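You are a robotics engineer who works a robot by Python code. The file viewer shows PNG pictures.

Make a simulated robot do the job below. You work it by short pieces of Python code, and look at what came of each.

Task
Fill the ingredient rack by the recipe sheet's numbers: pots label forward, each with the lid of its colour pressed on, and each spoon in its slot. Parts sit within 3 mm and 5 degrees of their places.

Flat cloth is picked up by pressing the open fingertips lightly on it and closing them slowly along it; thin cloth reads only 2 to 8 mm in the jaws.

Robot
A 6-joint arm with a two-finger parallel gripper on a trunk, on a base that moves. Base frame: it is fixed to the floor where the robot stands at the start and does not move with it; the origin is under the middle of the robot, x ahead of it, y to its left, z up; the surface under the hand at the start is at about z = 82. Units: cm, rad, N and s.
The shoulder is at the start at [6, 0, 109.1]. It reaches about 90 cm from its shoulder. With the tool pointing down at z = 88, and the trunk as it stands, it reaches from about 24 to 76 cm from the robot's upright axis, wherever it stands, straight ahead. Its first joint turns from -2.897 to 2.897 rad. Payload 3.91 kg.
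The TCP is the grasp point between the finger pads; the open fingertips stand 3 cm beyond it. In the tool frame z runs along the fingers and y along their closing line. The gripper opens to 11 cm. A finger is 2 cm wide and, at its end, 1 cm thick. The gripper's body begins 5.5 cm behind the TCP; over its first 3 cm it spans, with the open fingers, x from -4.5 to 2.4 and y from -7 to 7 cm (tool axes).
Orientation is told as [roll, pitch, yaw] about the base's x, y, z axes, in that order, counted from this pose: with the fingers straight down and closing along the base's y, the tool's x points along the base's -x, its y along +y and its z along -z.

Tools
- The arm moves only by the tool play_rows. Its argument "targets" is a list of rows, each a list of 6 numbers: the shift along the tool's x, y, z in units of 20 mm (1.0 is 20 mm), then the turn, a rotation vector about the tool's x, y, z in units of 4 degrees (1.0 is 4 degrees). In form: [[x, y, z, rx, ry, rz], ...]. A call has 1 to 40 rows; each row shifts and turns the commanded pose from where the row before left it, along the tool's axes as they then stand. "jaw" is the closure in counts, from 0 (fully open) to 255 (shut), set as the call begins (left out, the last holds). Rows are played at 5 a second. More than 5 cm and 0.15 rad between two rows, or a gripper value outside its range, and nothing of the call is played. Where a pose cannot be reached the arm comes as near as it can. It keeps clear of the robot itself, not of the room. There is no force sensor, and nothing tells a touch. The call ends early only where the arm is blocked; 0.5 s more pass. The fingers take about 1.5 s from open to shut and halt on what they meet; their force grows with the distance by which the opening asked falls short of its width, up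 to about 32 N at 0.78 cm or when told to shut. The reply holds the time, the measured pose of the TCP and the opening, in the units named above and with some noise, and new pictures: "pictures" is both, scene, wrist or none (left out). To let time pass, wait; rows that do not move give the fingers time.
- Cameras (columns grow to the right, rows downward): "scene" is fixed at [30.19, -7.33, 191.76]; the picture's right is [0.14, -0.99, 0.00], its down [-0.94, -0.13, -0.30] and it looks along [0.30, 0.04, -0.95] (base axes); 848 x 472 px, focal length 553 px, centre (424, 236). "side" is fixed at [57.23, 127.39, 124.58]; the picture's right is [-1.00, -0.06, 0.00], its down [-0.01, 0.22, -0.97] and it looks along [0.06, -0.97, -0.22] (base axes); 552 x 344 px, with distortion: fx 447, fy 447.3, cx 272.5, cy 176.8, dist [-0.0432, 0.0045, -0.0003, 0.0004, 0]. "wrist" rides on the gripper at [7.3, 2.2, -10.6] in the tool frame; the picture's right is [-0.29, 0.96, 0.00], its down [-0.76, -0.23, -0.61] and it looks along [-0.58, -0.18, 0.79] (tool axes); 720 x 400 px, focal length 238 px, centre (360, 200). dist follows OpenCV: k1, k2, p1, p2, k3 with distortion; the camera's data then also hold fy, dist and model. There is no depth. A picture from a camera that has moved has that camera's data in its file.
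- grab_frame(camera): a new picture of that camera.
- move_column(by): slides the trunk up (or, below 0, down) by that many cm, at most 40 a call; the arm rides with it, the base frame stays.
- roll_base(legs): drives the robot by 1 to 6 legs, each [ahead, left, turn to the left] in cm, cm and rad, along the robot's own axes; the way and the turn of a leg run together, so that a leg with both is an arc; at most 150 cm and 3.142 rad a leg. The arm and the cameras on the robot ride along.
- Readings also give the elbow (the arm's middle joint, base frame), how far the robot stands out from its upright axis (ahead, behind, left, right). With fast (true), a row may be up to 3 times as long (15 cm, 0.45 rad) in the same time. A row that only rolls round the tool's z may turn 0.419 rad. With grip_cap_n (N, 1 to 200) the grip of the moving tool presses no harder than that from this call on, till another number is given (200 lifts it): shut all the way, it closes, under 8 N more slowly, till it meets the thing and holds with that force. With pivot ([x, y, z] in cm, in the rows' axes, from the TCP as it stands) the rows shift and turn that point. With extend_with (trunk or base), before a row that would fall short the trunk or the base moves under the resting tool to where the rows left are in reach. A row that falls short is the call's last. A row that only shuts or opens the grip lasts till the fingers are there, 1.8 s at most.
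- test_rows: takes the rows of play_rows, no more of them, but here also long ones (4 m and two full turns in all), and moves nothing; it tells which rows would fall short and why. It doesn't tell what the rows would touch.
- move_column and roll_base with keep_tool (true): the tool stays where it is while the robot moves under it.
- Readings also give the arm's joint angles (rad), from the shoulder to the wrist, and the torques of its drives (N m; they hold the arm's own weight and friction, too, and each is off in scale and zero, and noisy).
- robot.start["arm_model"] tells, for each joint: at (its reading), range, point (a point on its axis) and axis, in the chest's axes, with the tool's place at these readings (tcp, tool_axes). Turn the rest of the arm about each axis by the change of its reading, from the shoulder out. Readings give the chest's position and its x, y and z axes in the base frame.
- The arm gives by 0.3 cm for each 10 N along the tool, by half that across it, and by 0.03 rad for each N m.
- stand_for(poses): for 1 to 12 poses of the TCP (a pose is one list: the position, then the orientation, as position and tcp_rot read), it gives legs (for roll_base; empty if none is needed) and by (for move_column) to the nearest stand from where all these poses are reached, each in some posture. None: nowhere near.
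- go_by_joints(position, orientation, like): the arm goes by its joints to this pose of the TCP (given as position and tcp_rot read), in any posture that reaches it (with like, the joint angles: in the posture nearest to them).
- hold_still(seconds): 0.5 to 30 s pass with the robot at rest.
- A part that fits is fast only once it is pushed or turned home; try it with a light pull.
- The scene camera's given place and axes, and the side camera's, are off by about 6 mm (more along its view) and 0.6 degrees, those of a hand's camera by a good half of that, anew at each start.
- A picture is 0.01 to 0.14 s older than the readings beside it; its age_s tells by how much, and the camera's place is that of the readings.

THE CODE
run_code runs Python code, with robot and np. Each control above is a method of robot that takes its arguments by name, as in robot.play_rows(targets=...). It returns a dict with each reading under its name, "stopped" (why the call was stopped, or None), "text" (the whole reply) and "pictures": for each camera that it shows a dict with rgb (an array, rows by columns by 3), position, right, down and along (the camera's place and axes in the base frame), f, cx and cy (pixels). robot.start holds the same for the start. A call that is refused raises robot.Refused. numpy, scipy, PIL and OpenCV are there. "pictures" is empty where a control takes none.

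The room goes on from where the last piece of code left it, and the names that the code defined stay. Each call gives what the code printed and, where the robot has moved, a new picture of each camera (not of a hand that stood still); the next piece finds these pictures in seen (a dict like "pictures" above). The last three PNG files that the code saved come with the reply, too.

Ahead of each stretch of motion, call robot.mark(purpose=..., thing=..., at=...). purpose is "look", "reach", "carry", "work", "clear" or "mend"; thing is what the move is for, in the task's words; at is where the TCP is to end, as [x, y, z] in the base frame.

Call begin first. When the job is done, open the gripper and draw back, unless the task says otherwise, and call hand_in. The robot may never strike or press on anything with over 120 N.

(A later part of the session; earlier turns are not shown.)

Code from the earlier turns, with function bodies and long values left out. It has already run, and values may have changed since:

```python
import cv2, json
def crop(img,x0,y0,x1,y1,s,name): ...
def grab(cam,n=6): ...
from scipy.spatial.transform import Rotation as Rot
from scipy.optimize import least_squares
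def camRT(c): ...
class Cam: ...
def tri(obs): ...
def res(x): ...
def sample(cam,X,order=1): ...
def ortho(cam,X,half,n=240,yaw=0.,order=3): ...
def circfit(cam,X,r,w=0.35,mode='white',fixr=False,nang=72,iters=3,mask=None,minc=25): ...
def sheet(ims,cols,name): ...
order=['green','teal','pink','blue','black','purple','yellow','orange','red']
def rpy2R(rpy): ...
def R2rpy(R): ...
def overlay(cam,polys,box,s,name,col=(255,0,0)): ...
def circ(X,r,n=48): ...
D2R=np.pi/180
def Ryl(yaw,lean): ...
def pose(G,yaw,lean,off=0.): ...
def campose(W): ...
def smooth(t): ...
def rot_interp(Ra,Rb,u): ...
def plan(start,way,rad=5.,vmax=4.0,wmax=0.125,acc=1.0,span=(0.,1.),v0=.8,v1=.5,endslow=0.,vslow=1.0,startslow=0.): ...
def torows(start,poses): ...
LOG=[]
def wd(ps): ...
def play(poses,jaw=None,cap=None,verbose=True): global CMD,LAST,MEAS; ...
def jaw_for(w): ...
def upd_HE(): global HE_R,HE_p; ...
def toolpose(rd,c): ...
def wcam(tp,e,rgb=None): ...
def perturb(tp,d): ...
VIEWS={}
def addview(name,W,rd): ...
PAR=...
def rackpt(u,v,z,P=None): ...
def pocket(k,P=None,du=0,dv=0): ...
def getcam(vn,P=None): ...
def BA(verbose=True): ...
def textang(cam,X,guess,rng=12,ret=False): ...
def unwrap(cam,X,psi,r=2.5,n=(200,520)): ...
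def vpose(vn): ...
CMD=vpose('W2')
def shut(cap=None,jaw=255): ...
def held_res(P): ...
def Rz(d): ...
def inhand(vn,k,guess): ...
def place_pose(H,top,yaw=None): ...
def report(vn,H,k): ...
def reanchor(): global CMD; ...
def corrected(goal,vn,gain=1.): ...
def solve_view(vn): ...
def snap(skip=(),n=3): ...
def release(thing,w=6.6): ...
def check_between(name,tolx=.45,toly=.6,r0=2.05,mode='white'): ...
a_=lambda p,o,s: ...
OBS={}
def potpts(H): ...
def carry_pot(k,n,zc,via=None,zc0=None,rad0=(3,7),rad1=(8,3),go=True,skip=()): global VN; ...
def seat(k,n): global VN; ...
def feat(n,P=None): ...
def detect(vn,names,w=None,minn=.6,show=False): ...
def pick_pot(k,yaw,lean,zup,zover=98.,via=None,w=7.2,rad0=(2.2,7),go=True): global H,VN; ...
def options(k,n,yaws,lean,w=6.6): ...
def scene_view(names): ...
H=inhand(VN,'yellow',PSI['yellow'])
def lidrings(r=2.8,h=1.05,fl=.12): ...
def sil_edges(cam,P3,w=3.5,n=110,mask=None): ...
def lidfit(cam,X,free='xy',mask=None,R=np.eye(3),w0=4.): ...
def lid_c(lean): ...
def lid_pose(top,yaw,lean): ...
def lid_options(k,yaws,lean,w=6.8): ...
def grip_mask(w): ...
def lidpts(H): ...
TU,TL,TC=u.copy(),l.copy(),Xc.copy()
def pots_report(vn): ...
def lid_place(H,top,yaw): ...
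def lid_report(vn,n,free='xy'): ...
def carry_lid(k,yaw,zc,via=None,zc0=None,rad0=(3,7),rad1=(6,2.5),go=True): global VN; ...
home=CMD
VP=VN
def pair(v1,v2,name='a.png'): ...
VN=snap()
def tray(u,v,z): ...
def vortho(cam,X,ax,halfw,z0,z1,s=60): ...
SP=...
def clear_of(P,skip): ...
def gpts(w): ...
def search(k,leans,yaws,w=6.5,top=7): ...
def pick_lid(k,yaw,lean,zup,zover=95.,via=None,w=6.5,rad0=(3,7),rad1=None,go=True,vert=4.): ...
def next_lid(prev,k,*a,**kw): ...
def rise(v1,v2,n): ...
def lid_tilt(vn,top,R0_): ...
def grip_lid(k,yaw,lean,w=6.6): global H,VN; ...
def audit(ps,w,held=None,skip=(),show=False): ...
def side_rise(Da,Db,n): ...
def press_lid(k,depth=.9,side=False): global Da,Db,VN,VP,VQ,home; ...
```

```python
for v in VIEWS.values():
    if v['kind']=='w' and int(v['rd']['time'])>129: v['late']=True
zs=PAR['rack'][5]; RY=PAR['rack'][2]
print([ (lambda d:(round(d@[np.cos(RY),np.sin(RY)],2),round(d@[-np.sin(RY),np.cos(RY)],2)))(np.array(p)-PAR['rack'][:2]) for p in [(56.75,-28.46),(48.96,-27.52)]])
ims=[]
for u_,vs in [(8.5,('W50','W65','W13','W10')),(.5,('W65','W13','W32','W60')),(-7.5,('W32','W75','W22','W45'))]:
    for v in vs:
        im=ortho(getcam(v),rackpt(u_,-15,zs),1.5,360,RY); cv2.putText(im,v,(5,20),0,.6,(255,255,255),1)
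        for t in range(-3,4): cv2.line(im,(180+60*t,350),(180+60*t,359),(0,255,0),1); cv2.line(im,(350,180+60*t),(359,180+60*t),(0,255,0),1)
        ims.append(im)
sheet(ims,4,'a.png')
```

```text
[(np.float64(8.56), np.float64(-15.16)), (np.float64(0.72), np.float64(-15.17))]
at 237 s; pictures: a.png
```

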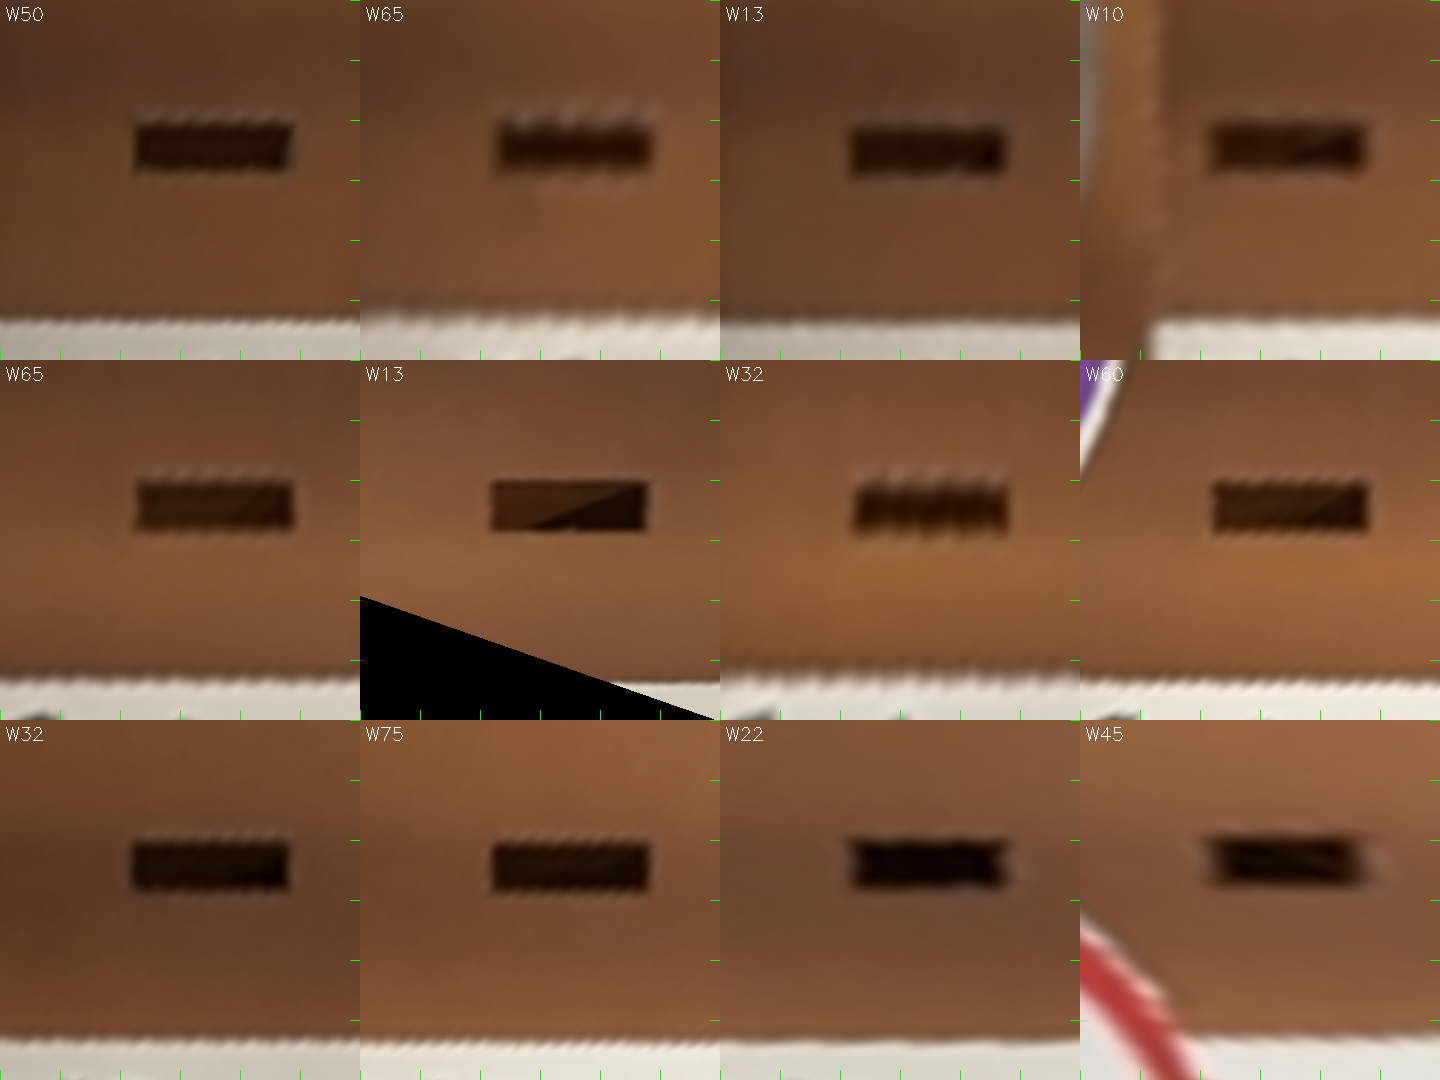

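```python
SLOT={'T':(8.77,-15.25),'t':(.78,-15.25),'h':(-7.22,-15.25)}
search('red',[-3,-5],range(-78,-60,3),top=8)
VERB=True; pick_lid('red',-70,-4,99.,zover=100,via=[[55,1.5,101.3]],vert=8,rad0=(3.5,7),rad1=6,go=False); VERB=False
```

```text
red [1.8, -5, -69, 0.72, 'rimR', 2.14, 'spt', 48.4]
red [1.79, -3, -69, 0.72, 'rimR', 1.88, 'spt', 47.9]
red [1.77, -5, -72, 0.85, 'rimR', 1.77, 'spt', 48.4]
red [1.52, -3, -72, 0.84, 'rimR', 1.52, 'spt', 47.9]
red [1.51, -5, -66, 0.6, 'rimR', 2.42, 'spT', 48.5]
red [1.5, -3, -66, 0.6, 'rimR', 1.98, 'spT', 48.0]
red [1.42, -5, -75, 0.98, 'rimR', 1.42, 'spt', 48.3]
red [1.25, -5, -63, 0.5, 'rimR', 2.26, 'spT', 48.6]
0 [ 42.1 -11.3  93. ] 0.4 rp8 need 0.0
1 [ 42.1 -11.3  95. ] 0.74 rp8 need 0.0
2 [ 42.7 -10.7  97.6] 2.59 rp5 need 0.51
3 [44.7 -8.7 99.2] 3.22 rp5 need 1.66
4 [46.6 -6.8 99.8] 3.97 rp5 need 1.62
5 [ 48.3  -5.1 100.1] 4.49 rp5 need 1.48
6 [ 50.   -3.5 100.4] 4.79 rp4 need 1.38
7 [ 51.5  -1.9 100.6] 5.02 rp1 need 1.32
8 [ 53.   -0.4 100.8] 4.45 rp1 need 1.29
9 [ 54.4   1.2 100.9] 4.32 rp1 need 1.28
10 [ 55.9   2.9 100.9] 4.32 rp1 need 1.29
11 [ 57.3   4.5 100.9] 4.62 rp1 need 1.32
12 [ 58.7   6.3 100.7] 5.43 rp1 need 1.37
13 [ 60.2   8.2 100.5] 6.78 rp1 need 1.46
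14 [61.8 10.3 99.9] 6.65 spt need 1.56
15 [63.2 12.2 97.9] 4.58 spt need 1.4
16 [63.8 12.9 94.7] 3.44 spt need 0.84
17 [63.8 13.  92. ] 3.15 spt need 0.5
18 [63.8 13.  90. ] 3.1 spt need 0.3
19 [63.8 13.  88.6] 2.24 lidred need 0.18
20 [63.8 13.  87.3] 1.06 lidred need 0.11
21 [63.8 13.  86.1] 0.41 lidred need 0.07
22 [63.8 13.  85.5] 0.41 lidred need 0.04
audit 23 rows, worst margin (np.float64(0.3476285849658317), 'lidred', 21, np.float64(0.41))
at 237 s; pictures: none, as the robot has not moved
```

```python
next_lid('orange','red',-70,-4,99.,zover=100,via=[[55,1.5,101.3]],vert=8,rad0=(3.5,7),rad1=6)
print(LAST['gripper_width']); VERB=True; carry_lid('red',-42,96.5,zc0=97,via=[[54,1,98.3]],rad0=(5,5),rad1=(6,3.5),go=False); VERB=False
```

```text
audit 23 rows, worst margin (np.float64(0.3476285849658317), 'lidred', 21, np.float64(0.41))
t 238.2 rows 1 stop None cmd [ 42.111 -11.27   92.014] meas-cmd [ 0.091 -0.053 -0.14 ] rot(deg) [ 0.   -0.16  0.09] read-meas [ 0.028 -0.027  0.066] w 6.53 chest [12.91, 27.38, 108.97]
audit 23 rows, worst margin (np.float64(0.3476285849658317), 'lidred', 21, np.float64(0.41))
t 243.1 rows 23 stop None cmd [63.806 12.976 85.466] meas-cmd [-0.035  0.142  0.014] rot(deg) [-0.24 -0.19  0.17] read-meas [-0.051 -0.018 -0.009] w 6.53 chest [12.93, 27.3, 109.01]
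before closing [-0.172 -0.042 -0.003] 0.94
t 244.2 rows 1 stop None cmd [63.804 12.979 85.466] meas-cmd [0.076 0.182 0.102] rot(deg) [ 0.19 -0.03  0.33] read-meas [-0.14  -0.081 -0.087] w 5.51 chest [12.93, 27.3, 109.01]
W76 features ['sm7'] rms 0.06 d [ 0.025 -0.009 -0.033]
lid in hand [-0.17 -0.    1.95] nominal [-0.016  0.     1.962] 0.74 0.21 [-0.003  0.02   0.053] 0.12
5.51
0 [63.8 13.  86.5] 1.14 rimR need 0.0
1 [63.8 13.  88.4] 1.37 rimR need 0.0
2 [63.8 13.  91.2] 2.55 spt need 0.0
3 [63.8 12.9 94.9] 3.45 spt need 0.03
4 [62.7 11.7 98.2] 3.98 spt need 0.99
5 [60.5  8.9 99.4] 4.7 spt need 2.15
6 [58.   5.9 99.7] 5.56 spt need 2.29
7 [55.7  2.9 99.9] 3.85 rp1 need 2.3
8 [ 53.4  -0.2 100. ] 2.77 rp1 need 2.3
9 [51.3 -3.3 99.9] 2.63 rp1 need 2.3
10 [49.2 -6.6 99.6] 3.14 rp1 need 2.29
11 [47.1 -9.8 99.3] 3.69 rp5 need 2.29
12 [ 45.1 -13.   99. ] 3.41 rp5 need 2.27
13 [ 43.3 -15.7  98.7] 3.3 rp5 need 1.96
14 [ 42.  -17.8  97.8] 2.88 rp6 need 1.49
15 [ 41.3 -19.   96.4] 2.48 rp6 need 0.9
16 [ 41.1 -19.3  95.1] 2.29 rp9 need 0.54
17 [ 41.1 -19.3  94.2] 1.34 rp9 need 0.32
18 [ 41.1 -19.3  93.5] 0.72 rp9 need 0.19
audit 19 rows, worst margin (np.float64(0.32883466865889543), 'rp1', 9, np.float64(2.63))
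at 244 s; pictures: scene, wrist, side
```

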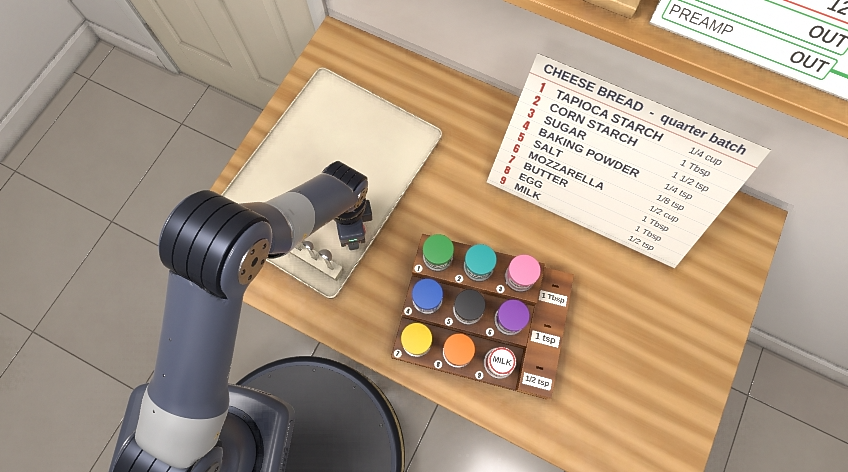

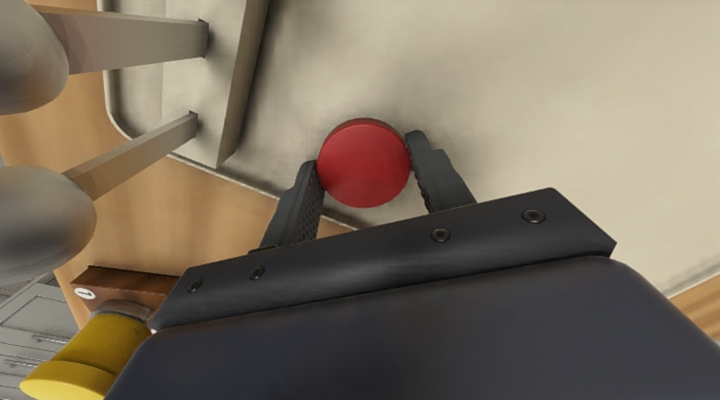

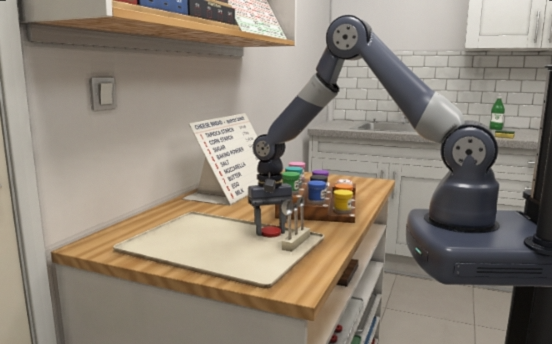

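```python
VIEWS['W76']['rgb']=grab('wrist',8)['rgb']
carry_lid('red',-40,96.5,zc0=97,via=[[53.5,1,98.4]],rad0=(5,5),rad1=(6,3.5))
press_lid('red')
```

```text
audit 19 rows, worst margin (np.float64(0.5220131758082038), 'rp9', 18, np.float64(0.72))
t 248.4 rows 19 stop None cmd [ 41.083 -19.291  93.506] meas-cmd [-0.094 -0.119 -0.142] rot(deg) [ 0.35 -0.2  -0.21] read-meas [0.151 0.031 0.085] w 5.51 chest [12.85, 27.3, 109.09]
W77 features ['sm5', 'sm9'] rms 0.05 d [0.037 0.042 0.023]
lid top - pot top [ 0.03 -0.05  1.67] slip(tool) (array([-0.  , -0.01, -0.  ]), np.float64(0.55), 0.25) axis [-0.004 -0.005  1.   ] true-cmd [ 0.02 -0.06 -0.07] torq [-0.76, -21.18, 0.83, -6.7, 0.19, 0.21, -0.16]
lid top - pot top [ 0.03 -0.05  1.67] slip(tool) (array([-0.  , -0.01, -0.  ]), np.float64(0.55), 0.25) axis [-0.004 -0.005  1.   ] true-cmd [ 0.02 -0.06 -0.07] torq [-0.76, -21.18, 0.83, -6.7, 0.19, 0.21, -0.16]
t 249.9 rows 7 stop None cmd [ 41.069 -19.253  91.1  ] meas-cmd [ 0.011 -0.161  0.705] rot(deg) [-0.21 -0.4   0.14] read-meas [0.07  0.124 0.065] w 5.51 chest [12.77, 27.49, 109.08]
W78 features ['sm5', 'sm9'] rms 0.11 d [0.013 0.047 0.063]
lid top - pot top [ 0.05 -0.03  0.14] slip(tool) (array([0., 0., 0.]), np.float64(0.49), 0.25) axis [-0.004  0.006  1.   ] true-cmd [ 0.06 -0.05  0.8 ] torq [-1.54, -10.44, 0.74, -2.39, 0.28, -0.73, -0.14]
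t 250.8 rows 3 stop None cmd [ 41.069 -19.253  92.5  ] meas-cmd [ 0.045 -0.009 -0.177] rot(deg) [-0.01 -0.39  0.19] read-meas [ 0.006 -0.089  0.027] w 5.51 chest [12.84, 27.26, 109.05]
W79 features ['sm5', 'sm9'] rms 0.07 d [ 0.036 -0.006 -0.012]
lid top - pot top [ 0.08 -0.03  0.57] slip(tool) (array([ 0., -0.,  0.]), np.float64(0.53), 0.23) axis [-0.003  0.003  1.   ] true-cmd [ 0.08 -0.06 -0.17] torq [-1.21, -21.33, 0.72, -6.55, 0.13, 0.29, -0.14]
hand rose 0.43 pot followed by fraction 1.0 misfit stay/follow 700 142
t 251.5 rows 2 stop None cmd [ 41.069 -19.253  91.95 ] meas-cmd [-0.028 -0.07   0.007] rot(deg) [-0.12 -0.43  0.18] read-meas [ 0.169  0.023 -0.037] w 5.51 chest [12.83, 27.28, 109.08]
W80 features ['sm5', 'sm9'] rms 0.04 d [0.021 0.045 0.012]
lid top - pot top [0.07 0.01 0.19] slip(tool) (array([0., 0., 0.]), np.float64(0.48), 0.28) axis [-0.005  0.005  1.   ] true-cmd [ 0.08 -0.01  0.  ] torq [-1.86, -18.51, 0.79, -5.78, 0.14, 0.01, -0.12]
at 252 s; pictures: scene, wrist, side, a.png
```

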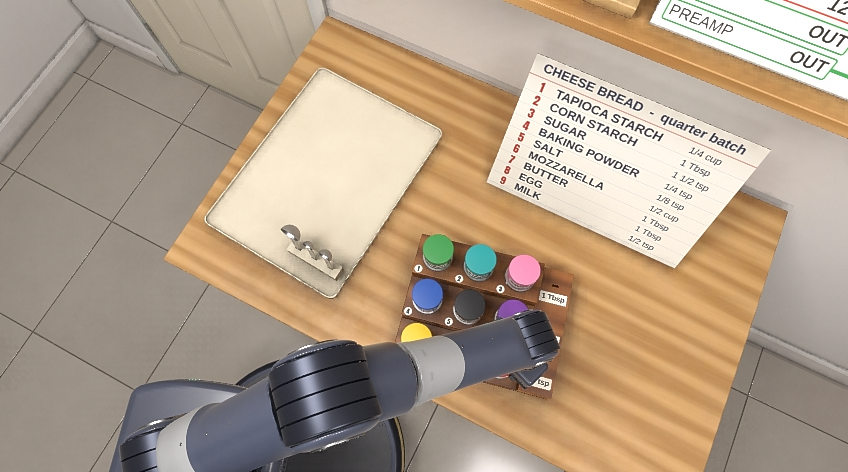

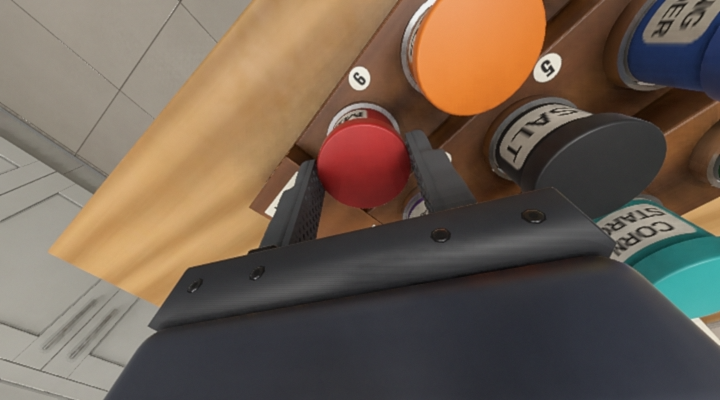

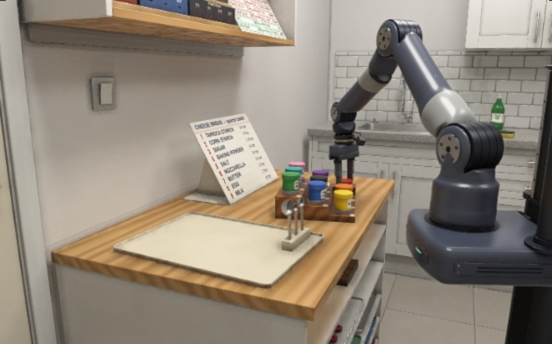

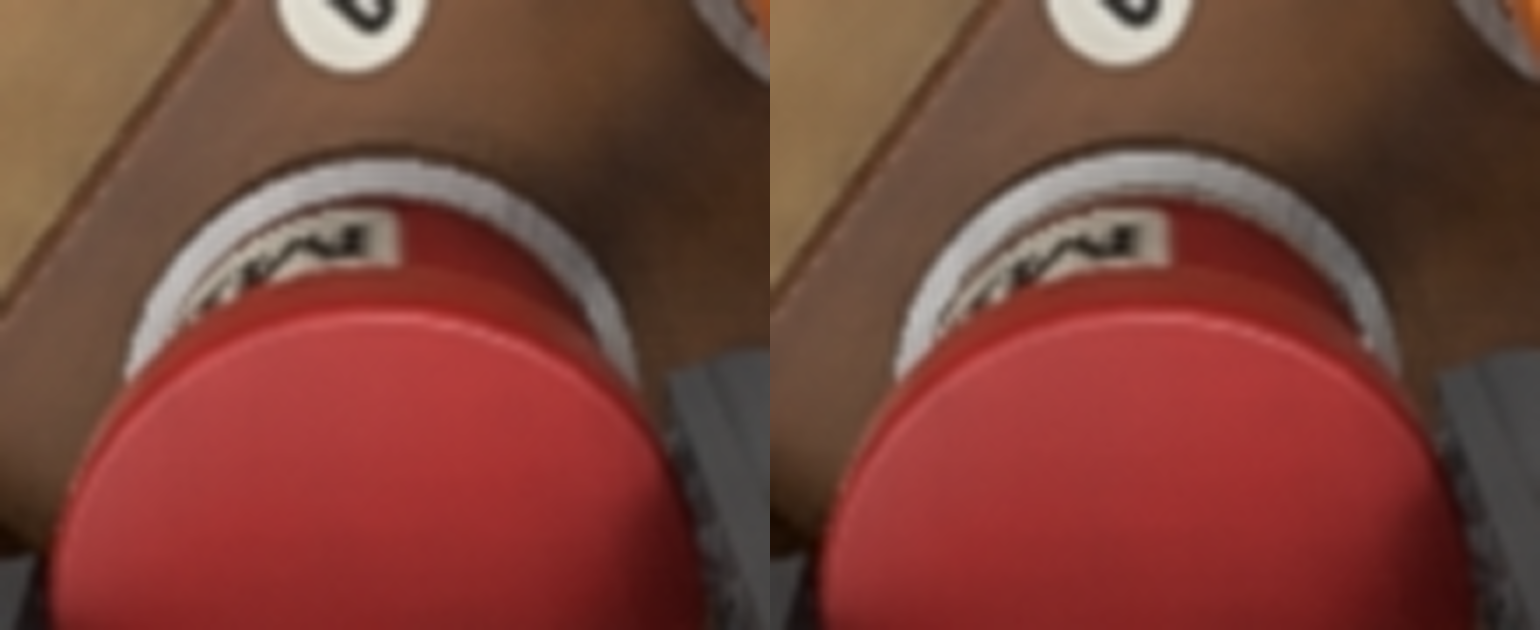

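```python
AM=robot.start['arm_model']; JI=[0,1,3,4,5,6]
def FK(q,ch):
    p=np.array(AM['tcp'],float); R=np.array(AM['tool_axes'],float).T
    for j in JI[::-1]:
        ax=np.array(AM['axis'][j]); ax/=np.linalg.norm(ax); Q=Rot.from_rotvec(ax*(q[JI.index(j)]-AM['at'][j])).as_matrix(); o=np.array(AM['point'][j]); p=Q@(p-o)+o; R=Q@R
    C=Rz(.18); return C@p+ch,C@R
def IK(ps,q0,ch):
    f=lambda q:(lambda a:np.r_[a[0]-ps[0],20*Rot.from_matrix(a[1]@ps[1].T).as_rotvec()])(FK(q,ch))
    so=least_squares(f,q0); return so.x,so.cost
CH=np.array([12.9,27.38,109.05]); q0=np.array(LAST['joint angles'])[JI]; print(FK(q0,CH)[0],LAST['position'])
def spoon_pose(nm,lean,hz=4.2,off=1.9,base=None,yaw=None,pitch=2.5):
    s=SP[nm]; yaw=s['yaw'] if yaw is None else yaw; b=s['p'] if base is None else base
    G=b+Rz(yaw)@np.array([.06+hz*np.tan(pitch*D2R),0,hz]); return pose(G,yaw,lean,off)
for dz in (0,-12,-22):
  for ln in (22,28,35):
    out=[]
    for nm in 'Tht':
        g=spoon_pose(nm,ln); q,cst=IK(g,[.1,.4,2.,.5,.5,0],CH+[0,0,dz]); q2,_=IK((g[0]+[0,0,5],g[1]),q,CH+[0,0,dz]); out.append((q.round(2).tolist(),q2[3:5].round(2).tolist()))
    print(dz,ln,out)
for ln in (18,22,26,30,35):
  for hz in (3.6,4.2,4.8):
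    g=spoon_pose('T',ln,hz); P=gpts(1.2); 
    F=np.array([[x,s*y,z] for s in(1,-1) for x in (-1.1,) for y in (.6,1.2) for z in np.arange(-5,2.9,.3)]); 
    Q=(np.r_[F,P[P[:,2]<-5]]@g[1].T+g[0]-SP['T']['p'])@Rz(-23.5); Q[:,0]-=.04*Q[:,2]; B=Q-[-.15,0,6.5+1.95]; rad=np.hypot(B[:,1],B[:,2])
    d1=np.where(B[:,0]>0,np.linalg.norm(B,axis=1)-1.95,np.hypot(B[:,0],np.clip(rad-1.95,0,None))); print(ln,hz,round(d1.min(),2),end=' | ')
  print()
```

```text
[ 41.18  -19.225  92.004] [41.21, -19.3, 91.92]
0 22 [([0.05, 0.62, 2.02, -0.77, 0.19, 1.1], [-0.42, 0.33]), ([0.17, 0.6, 2.06, -0.72, 0.14, 0.94], [-0.33, 0.29]), ([0.29, 0.59, 2.09, -0.49, 0.1, 0.61], [-0.18, 0.26])]
0 28 [([0.02, 0.62, 2.09, 1.44, -0.18, -1.08], [2.25, -0.23]), ([0.15, 0.61, 2.13, 1.08, -0.14, -0.84], [2.3, -0.17]), ([0.28, 0.6, 2.15, 0.58, -0.11, -0.46], [2.54, -0.11])]
0 35 [([-0.01, 0.65, 2.15, 0.82, -0.33, -0.44], [1.38, -0.24]), ([0.12, 0.64, 2.2, 0.54, -0.32, -0.28], [1.07, -0.19]), ([0.27, 0.63, 2.22, 0.26, -0.33, -0.13], [0.6, -0.14])]
-12 22 [([0.05, 0.29, 1.95, -0.26, 0.56, 0.56], [-0.2, 0.72]), ([0.17, 0.26, 1.98, -0.18, 0.53, 0.39], [-0.14, 0.7]), ([0.29, 0.25, 2.01, -0.09, 0.51, 0.19], [-0.07, 0.69])]
-12 28 [([0.02, 0.27, 2.02, -0.44, 0.43, 0.75], [-0.32, 0.6]), ([0.15, 0.24, 2.06, -0.33, 0.39, 0.54], [-0.23, 0.57]), ([0.28, 0.22, 2.08, -0.17, 0.36, 0.28], [-0.12, 0.55])]
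-12 35 [([-0.01, 0.26, 2.1, -0.84, 0.32, 1.17], [-0.55, 0.47]), ([0.12, 0.22, 2.14, -0.73, 0.25, 0.95], [-0.42, 0.41]), ([0.27, 0.2, 2.16, -0.46, 0.19, 0.57], [-0.22, 0.38])]
-22 22 [([0.05, 0.12, 1.79, -0.17, 0.88, 0.45], [-0.16, 1.04]), ([0.17, 0.09, 1.82, -0.12, 0.86, 0.31], [-0.11, 1.02]), ([0.29, 0.07, 1.84, -0.06, 0.85, 0.15], [-0.05, 1.01])]
-22 28 [([0.02, 0.08, 1.86, -0.26, 0.76, 0.54], [-0.23, 0.92]), ([0.15, 0.04, 1.9, -0.18, 0.74, 0.37], [-0.16, 0.9]), ([0.28, 0.02, 1.92, -0.09, 0.72, 0.19], [-0.08, 0.88])]
-22 35 [([-0.01, 0.04, 1.95, -0.41, 0.63, 0.7], [-0.34, 0.78]), ([0.12, 0.0, 1.98, -0.3, 0.59, 0.49], [-0.24, 0.75]), ([0.27, -0.02, 2.01, -0.16, 0.56, 0.25], [-0.12, 0.73])]
18 3.6 -0.71 | 18 4.2 -1.18 | 18 4.8 -1.34 | 
22 3.6 0.01 | 22 4.2 -0.48 | 22 4.8 -0.99 | 
26 3.6 0.12 | 26 4.2 -0.23 | 26 4.8 -0.77 | 
30 3.6 0.31 | 30 4.2 0.02 | 30 4.8 -0.53 | 
35 3.6 0.52 | 35 4.2 0.18 | 35 4.8 -0.29 |
at 252 s; pictures: none, as the robot has not moved
```

```python
release("red lid",6.5)
up=(CMD[0]+[0,0,6.],CMD[1])
robot.mark(purpose="clear",thing="red lid",at=up[0].round(1).tolist())
play(plan(CMD,[up])); reanchor()
robot.mark(purpose="reach",thing="1 Tbsp spoon",at=CMD[0].round(1).tolist())
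rr=robot.move_column(by=-20,keep_tool=True); print(rr['text'])
print(np.array(rr['position'])-CMD[0],(Rot.from_matrix(rpy2R(rr['tcp_rot'])@CMD[1].T).as_rotvec()/D2R).round(2))
LAST=rr; VN=snap()
print(vpose(VN)[0]-CMD[0],(Rot.from_matrix(vpose(VN)[1]@CMD[1].T).as_rotvec()/D2R).round(2))
```

```text
t 252.2 rows 1 stop None cmd [ 41.069 -19.253  91.95 ] meas-cmd [-0.031  0.063 -0.189] rot(deg) [-0.15  0.2   0.17] read-meas [ 0.162 -0.02   0.079] w 6.51 chest [12.84, 27.27, 109.06]
t 253.6 rows 5 stop None cmd [ 41.069 -19.253  97.95 ] meas-cmd [ 0.28  -0.174 -0.021] rot(deg) [-0.03  0.19  0.17] read-meas [-0.059 -0.003 -0.019] w 6.51 chest [12.84, 27.27, 109.07]
time: 257.0
position: [41.34, -19.38, 98.0]
tcp_rot: [-0.007, 0.074, -0.688]
gripper_width: 6.51
joint angles: [1.112, 0.642, 0.0, 0.885, -0.035, 1.677, -0.424]
joint torques: [-1.12, -18.92, 0.77, -7.73, 0.12, 0.13, -0.16]
elbow: [27.46, 9.8, 119.98]
trunk travel left (down, up): [-33.1, 25.9]
robot x, y, heading: [12.85, 27.54, 0.001]
stands out: [34.9, 29.6, 29.6, 53.1]
chest position: [12.78, 27.23, 89.08]
chest axes: [[1.0, 0.003, -0.0003], [-0.003, 1.0, 0.0006], [0.0003, -0.0006, 1.0]]
[ 0.262 -0.119  0.05 ] [-0.22  0.2   0.15]
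W81 features ['sm5', 'sm9'] rms 0.13 d [-0.044  0.046 -0.031]
[ 0.219 -0.079  0.011] [-0.13  0.2   0.16]
at 257 s; pictures: scene, wrist, side
```

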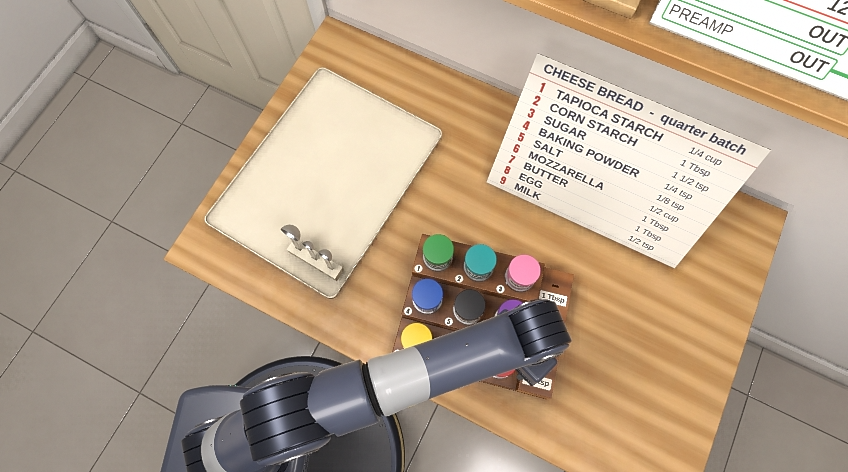

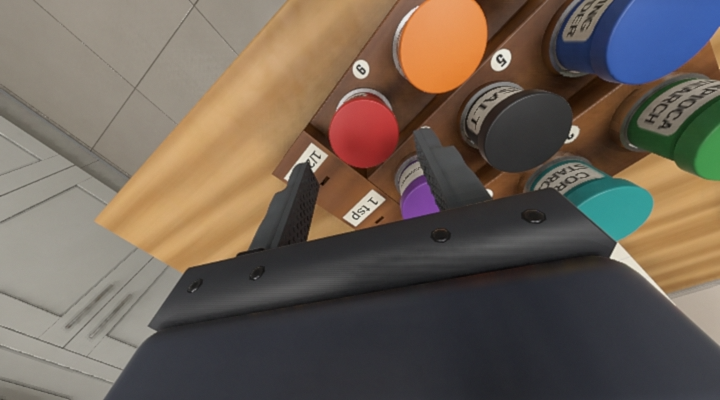

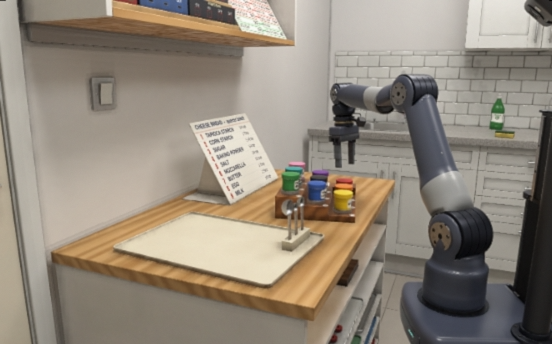

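```python
SH=np.array([18.87,27.38,89.05]); CH=np.array([12.9,27.38,89.05])
for l in LOG: l['free']=False
SL,SHZ,SOFF=35,3.8,2.2
def joints_along(ps):
    q=np.array(LAST['joint angles'])[JI]; Q=[]
    for p in ps: q,_=IK(p,q,CH); Q.append(q)
    Q=np.array(Q); print('joint min',Q.min(0).round(2),'max',Q.max(0).round(2),'max step',np.abs(np.diff(Q,axis=0)).max(0).round(2))
def reach_spoon(nm,way,go=True,rads=None):
    g=spoon_pose(nm,SL,SHZ,SOFF); pre=(g[0]-TU*2.8+[0,0,.9],g[1])
    ps=plan(CMD,way+[pre[0]-TU*3+[0,0,3.2],pre],rad=rads or [7]*len(way)+[(8,3)],span=('cm',0 if nm=='T' else 4,5),endslow=1.5,vslow=1.2)
    m=audit(ps,2.3); joints_along(ps); t=robot.test_rows(targets=torows(CMD,ps))['text']; print(t)
    if not go: return m
    assert m>-.05 and t.startswith('every')
    robot.mark(purpose="reach",thing=SN[nm],at=g[0].round(1).tolist())
    play(ps,jaw=jaw_for(2.3) if abs(LAST['gripper_width']-2.3)>.3 else None)
SN={'T':'1 Tbsp spoon','t':'1 tsp spoon','h':'1/2 tsp spoon'}
reach_spoon('T',[[45,2,99.5]])
VN=snap(n=6)
```

```text
audit 17 rows, worst margin (np.float64(1.261304243221793), 'spT', 16, np.float64(1.55))
joint min [-0.08 -0.2   0.93 -0.47  0.61 -0.42] max [1.11 0.61 2.05 0.07 1.66 0.79] max step [0.16 0.11 0.14 0.12 0.1  0.21]
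every row is in reach
t 260.9 rows 17 stop None cmd [54.861 24.282 91.162] meas-cmd [ 0.111 -0.213 -0.063] rot(deg) [-0.06  0.06  0.16] read-meas [0.018 0.051 0.101] w 2.3 chest [12.74, 27.45, 89.2]
W82 features ['sm4', 'sm5'] rms 0.12 d [-0.008  0.001 -0.009]
at 261 s; pictures: scene, wrist, side
```

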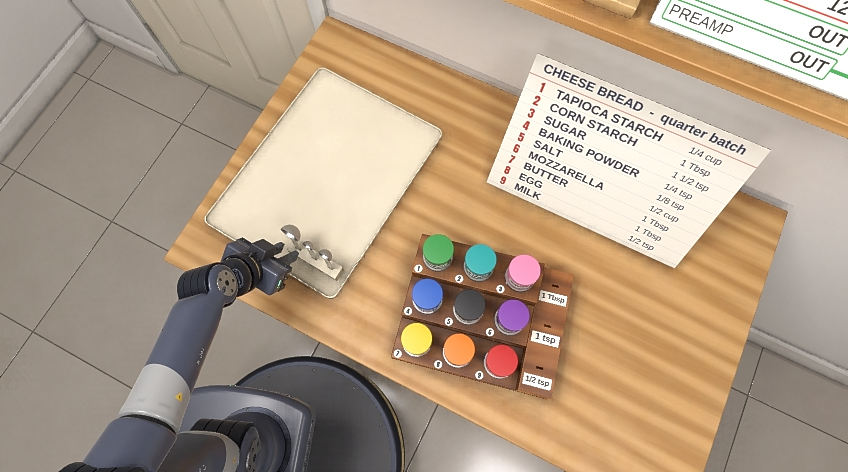

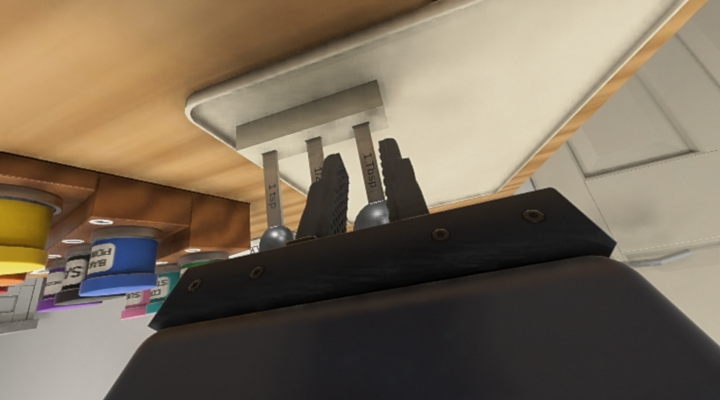

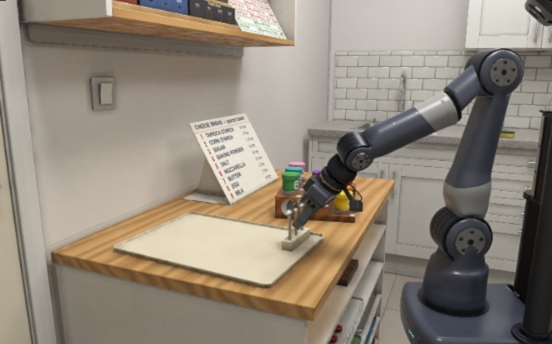

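```python
def spoonR(yaw,pitch,roll): return Rz(yaw)@Rot.from_euler('yx',[pitch*D2R,roll*D2R]).as_matrix()
def handle_lines(b,R,w=1.2,t=.3,z0=0,z1=6.5,r=None):
    L=[[b+R@[sx*t/2,sy*w/2,z0],b+R@[sx*t/2,sy*w/2,z1]] for sx in (-1,1) for sy in (-1,1)]
    L.append([b+R@[sx*t/2,sy*w/2,z0] for sx,sy in ((-1,-1),(-1,1),(1,1),(1,-1),(-1,-1))])
    if r: a=np.linspace(0,2*np.pi,40); L.append([b+R@[-t/2,r*np.cos(x),6.5+r+r*np.sin(x)] for x in a])
    return L
def box_top(c,yaw,hu,hv): return [c+Rz(yaw)@[a*hu,b*hv,0] for a,b in ((-1,-1),(-1,1),(1,1),(1,-1),(-1,-1))]
pl=[box_top(SP['h']['p'],-23.5,1.4,5.92)]
for nm,s in SP.items(): pl+=handle_lines(s['p']+TU*.06,spoonR(-23.5,2.5,0),r=s['r'])+[box_top(s['p'],-23.5,.21,.66)]
overlay(getcam(VN),pl,(225,70,425,250),8,'a.png'); overlay(getcam('W76'),pl,(0,0,270,290),5,'b.png'); overlay(getcam('W30'),pl,(0,130,220,350),6,'c.png')
```

```text
at 261 s; pictures: a.png, b.png, c.png
```

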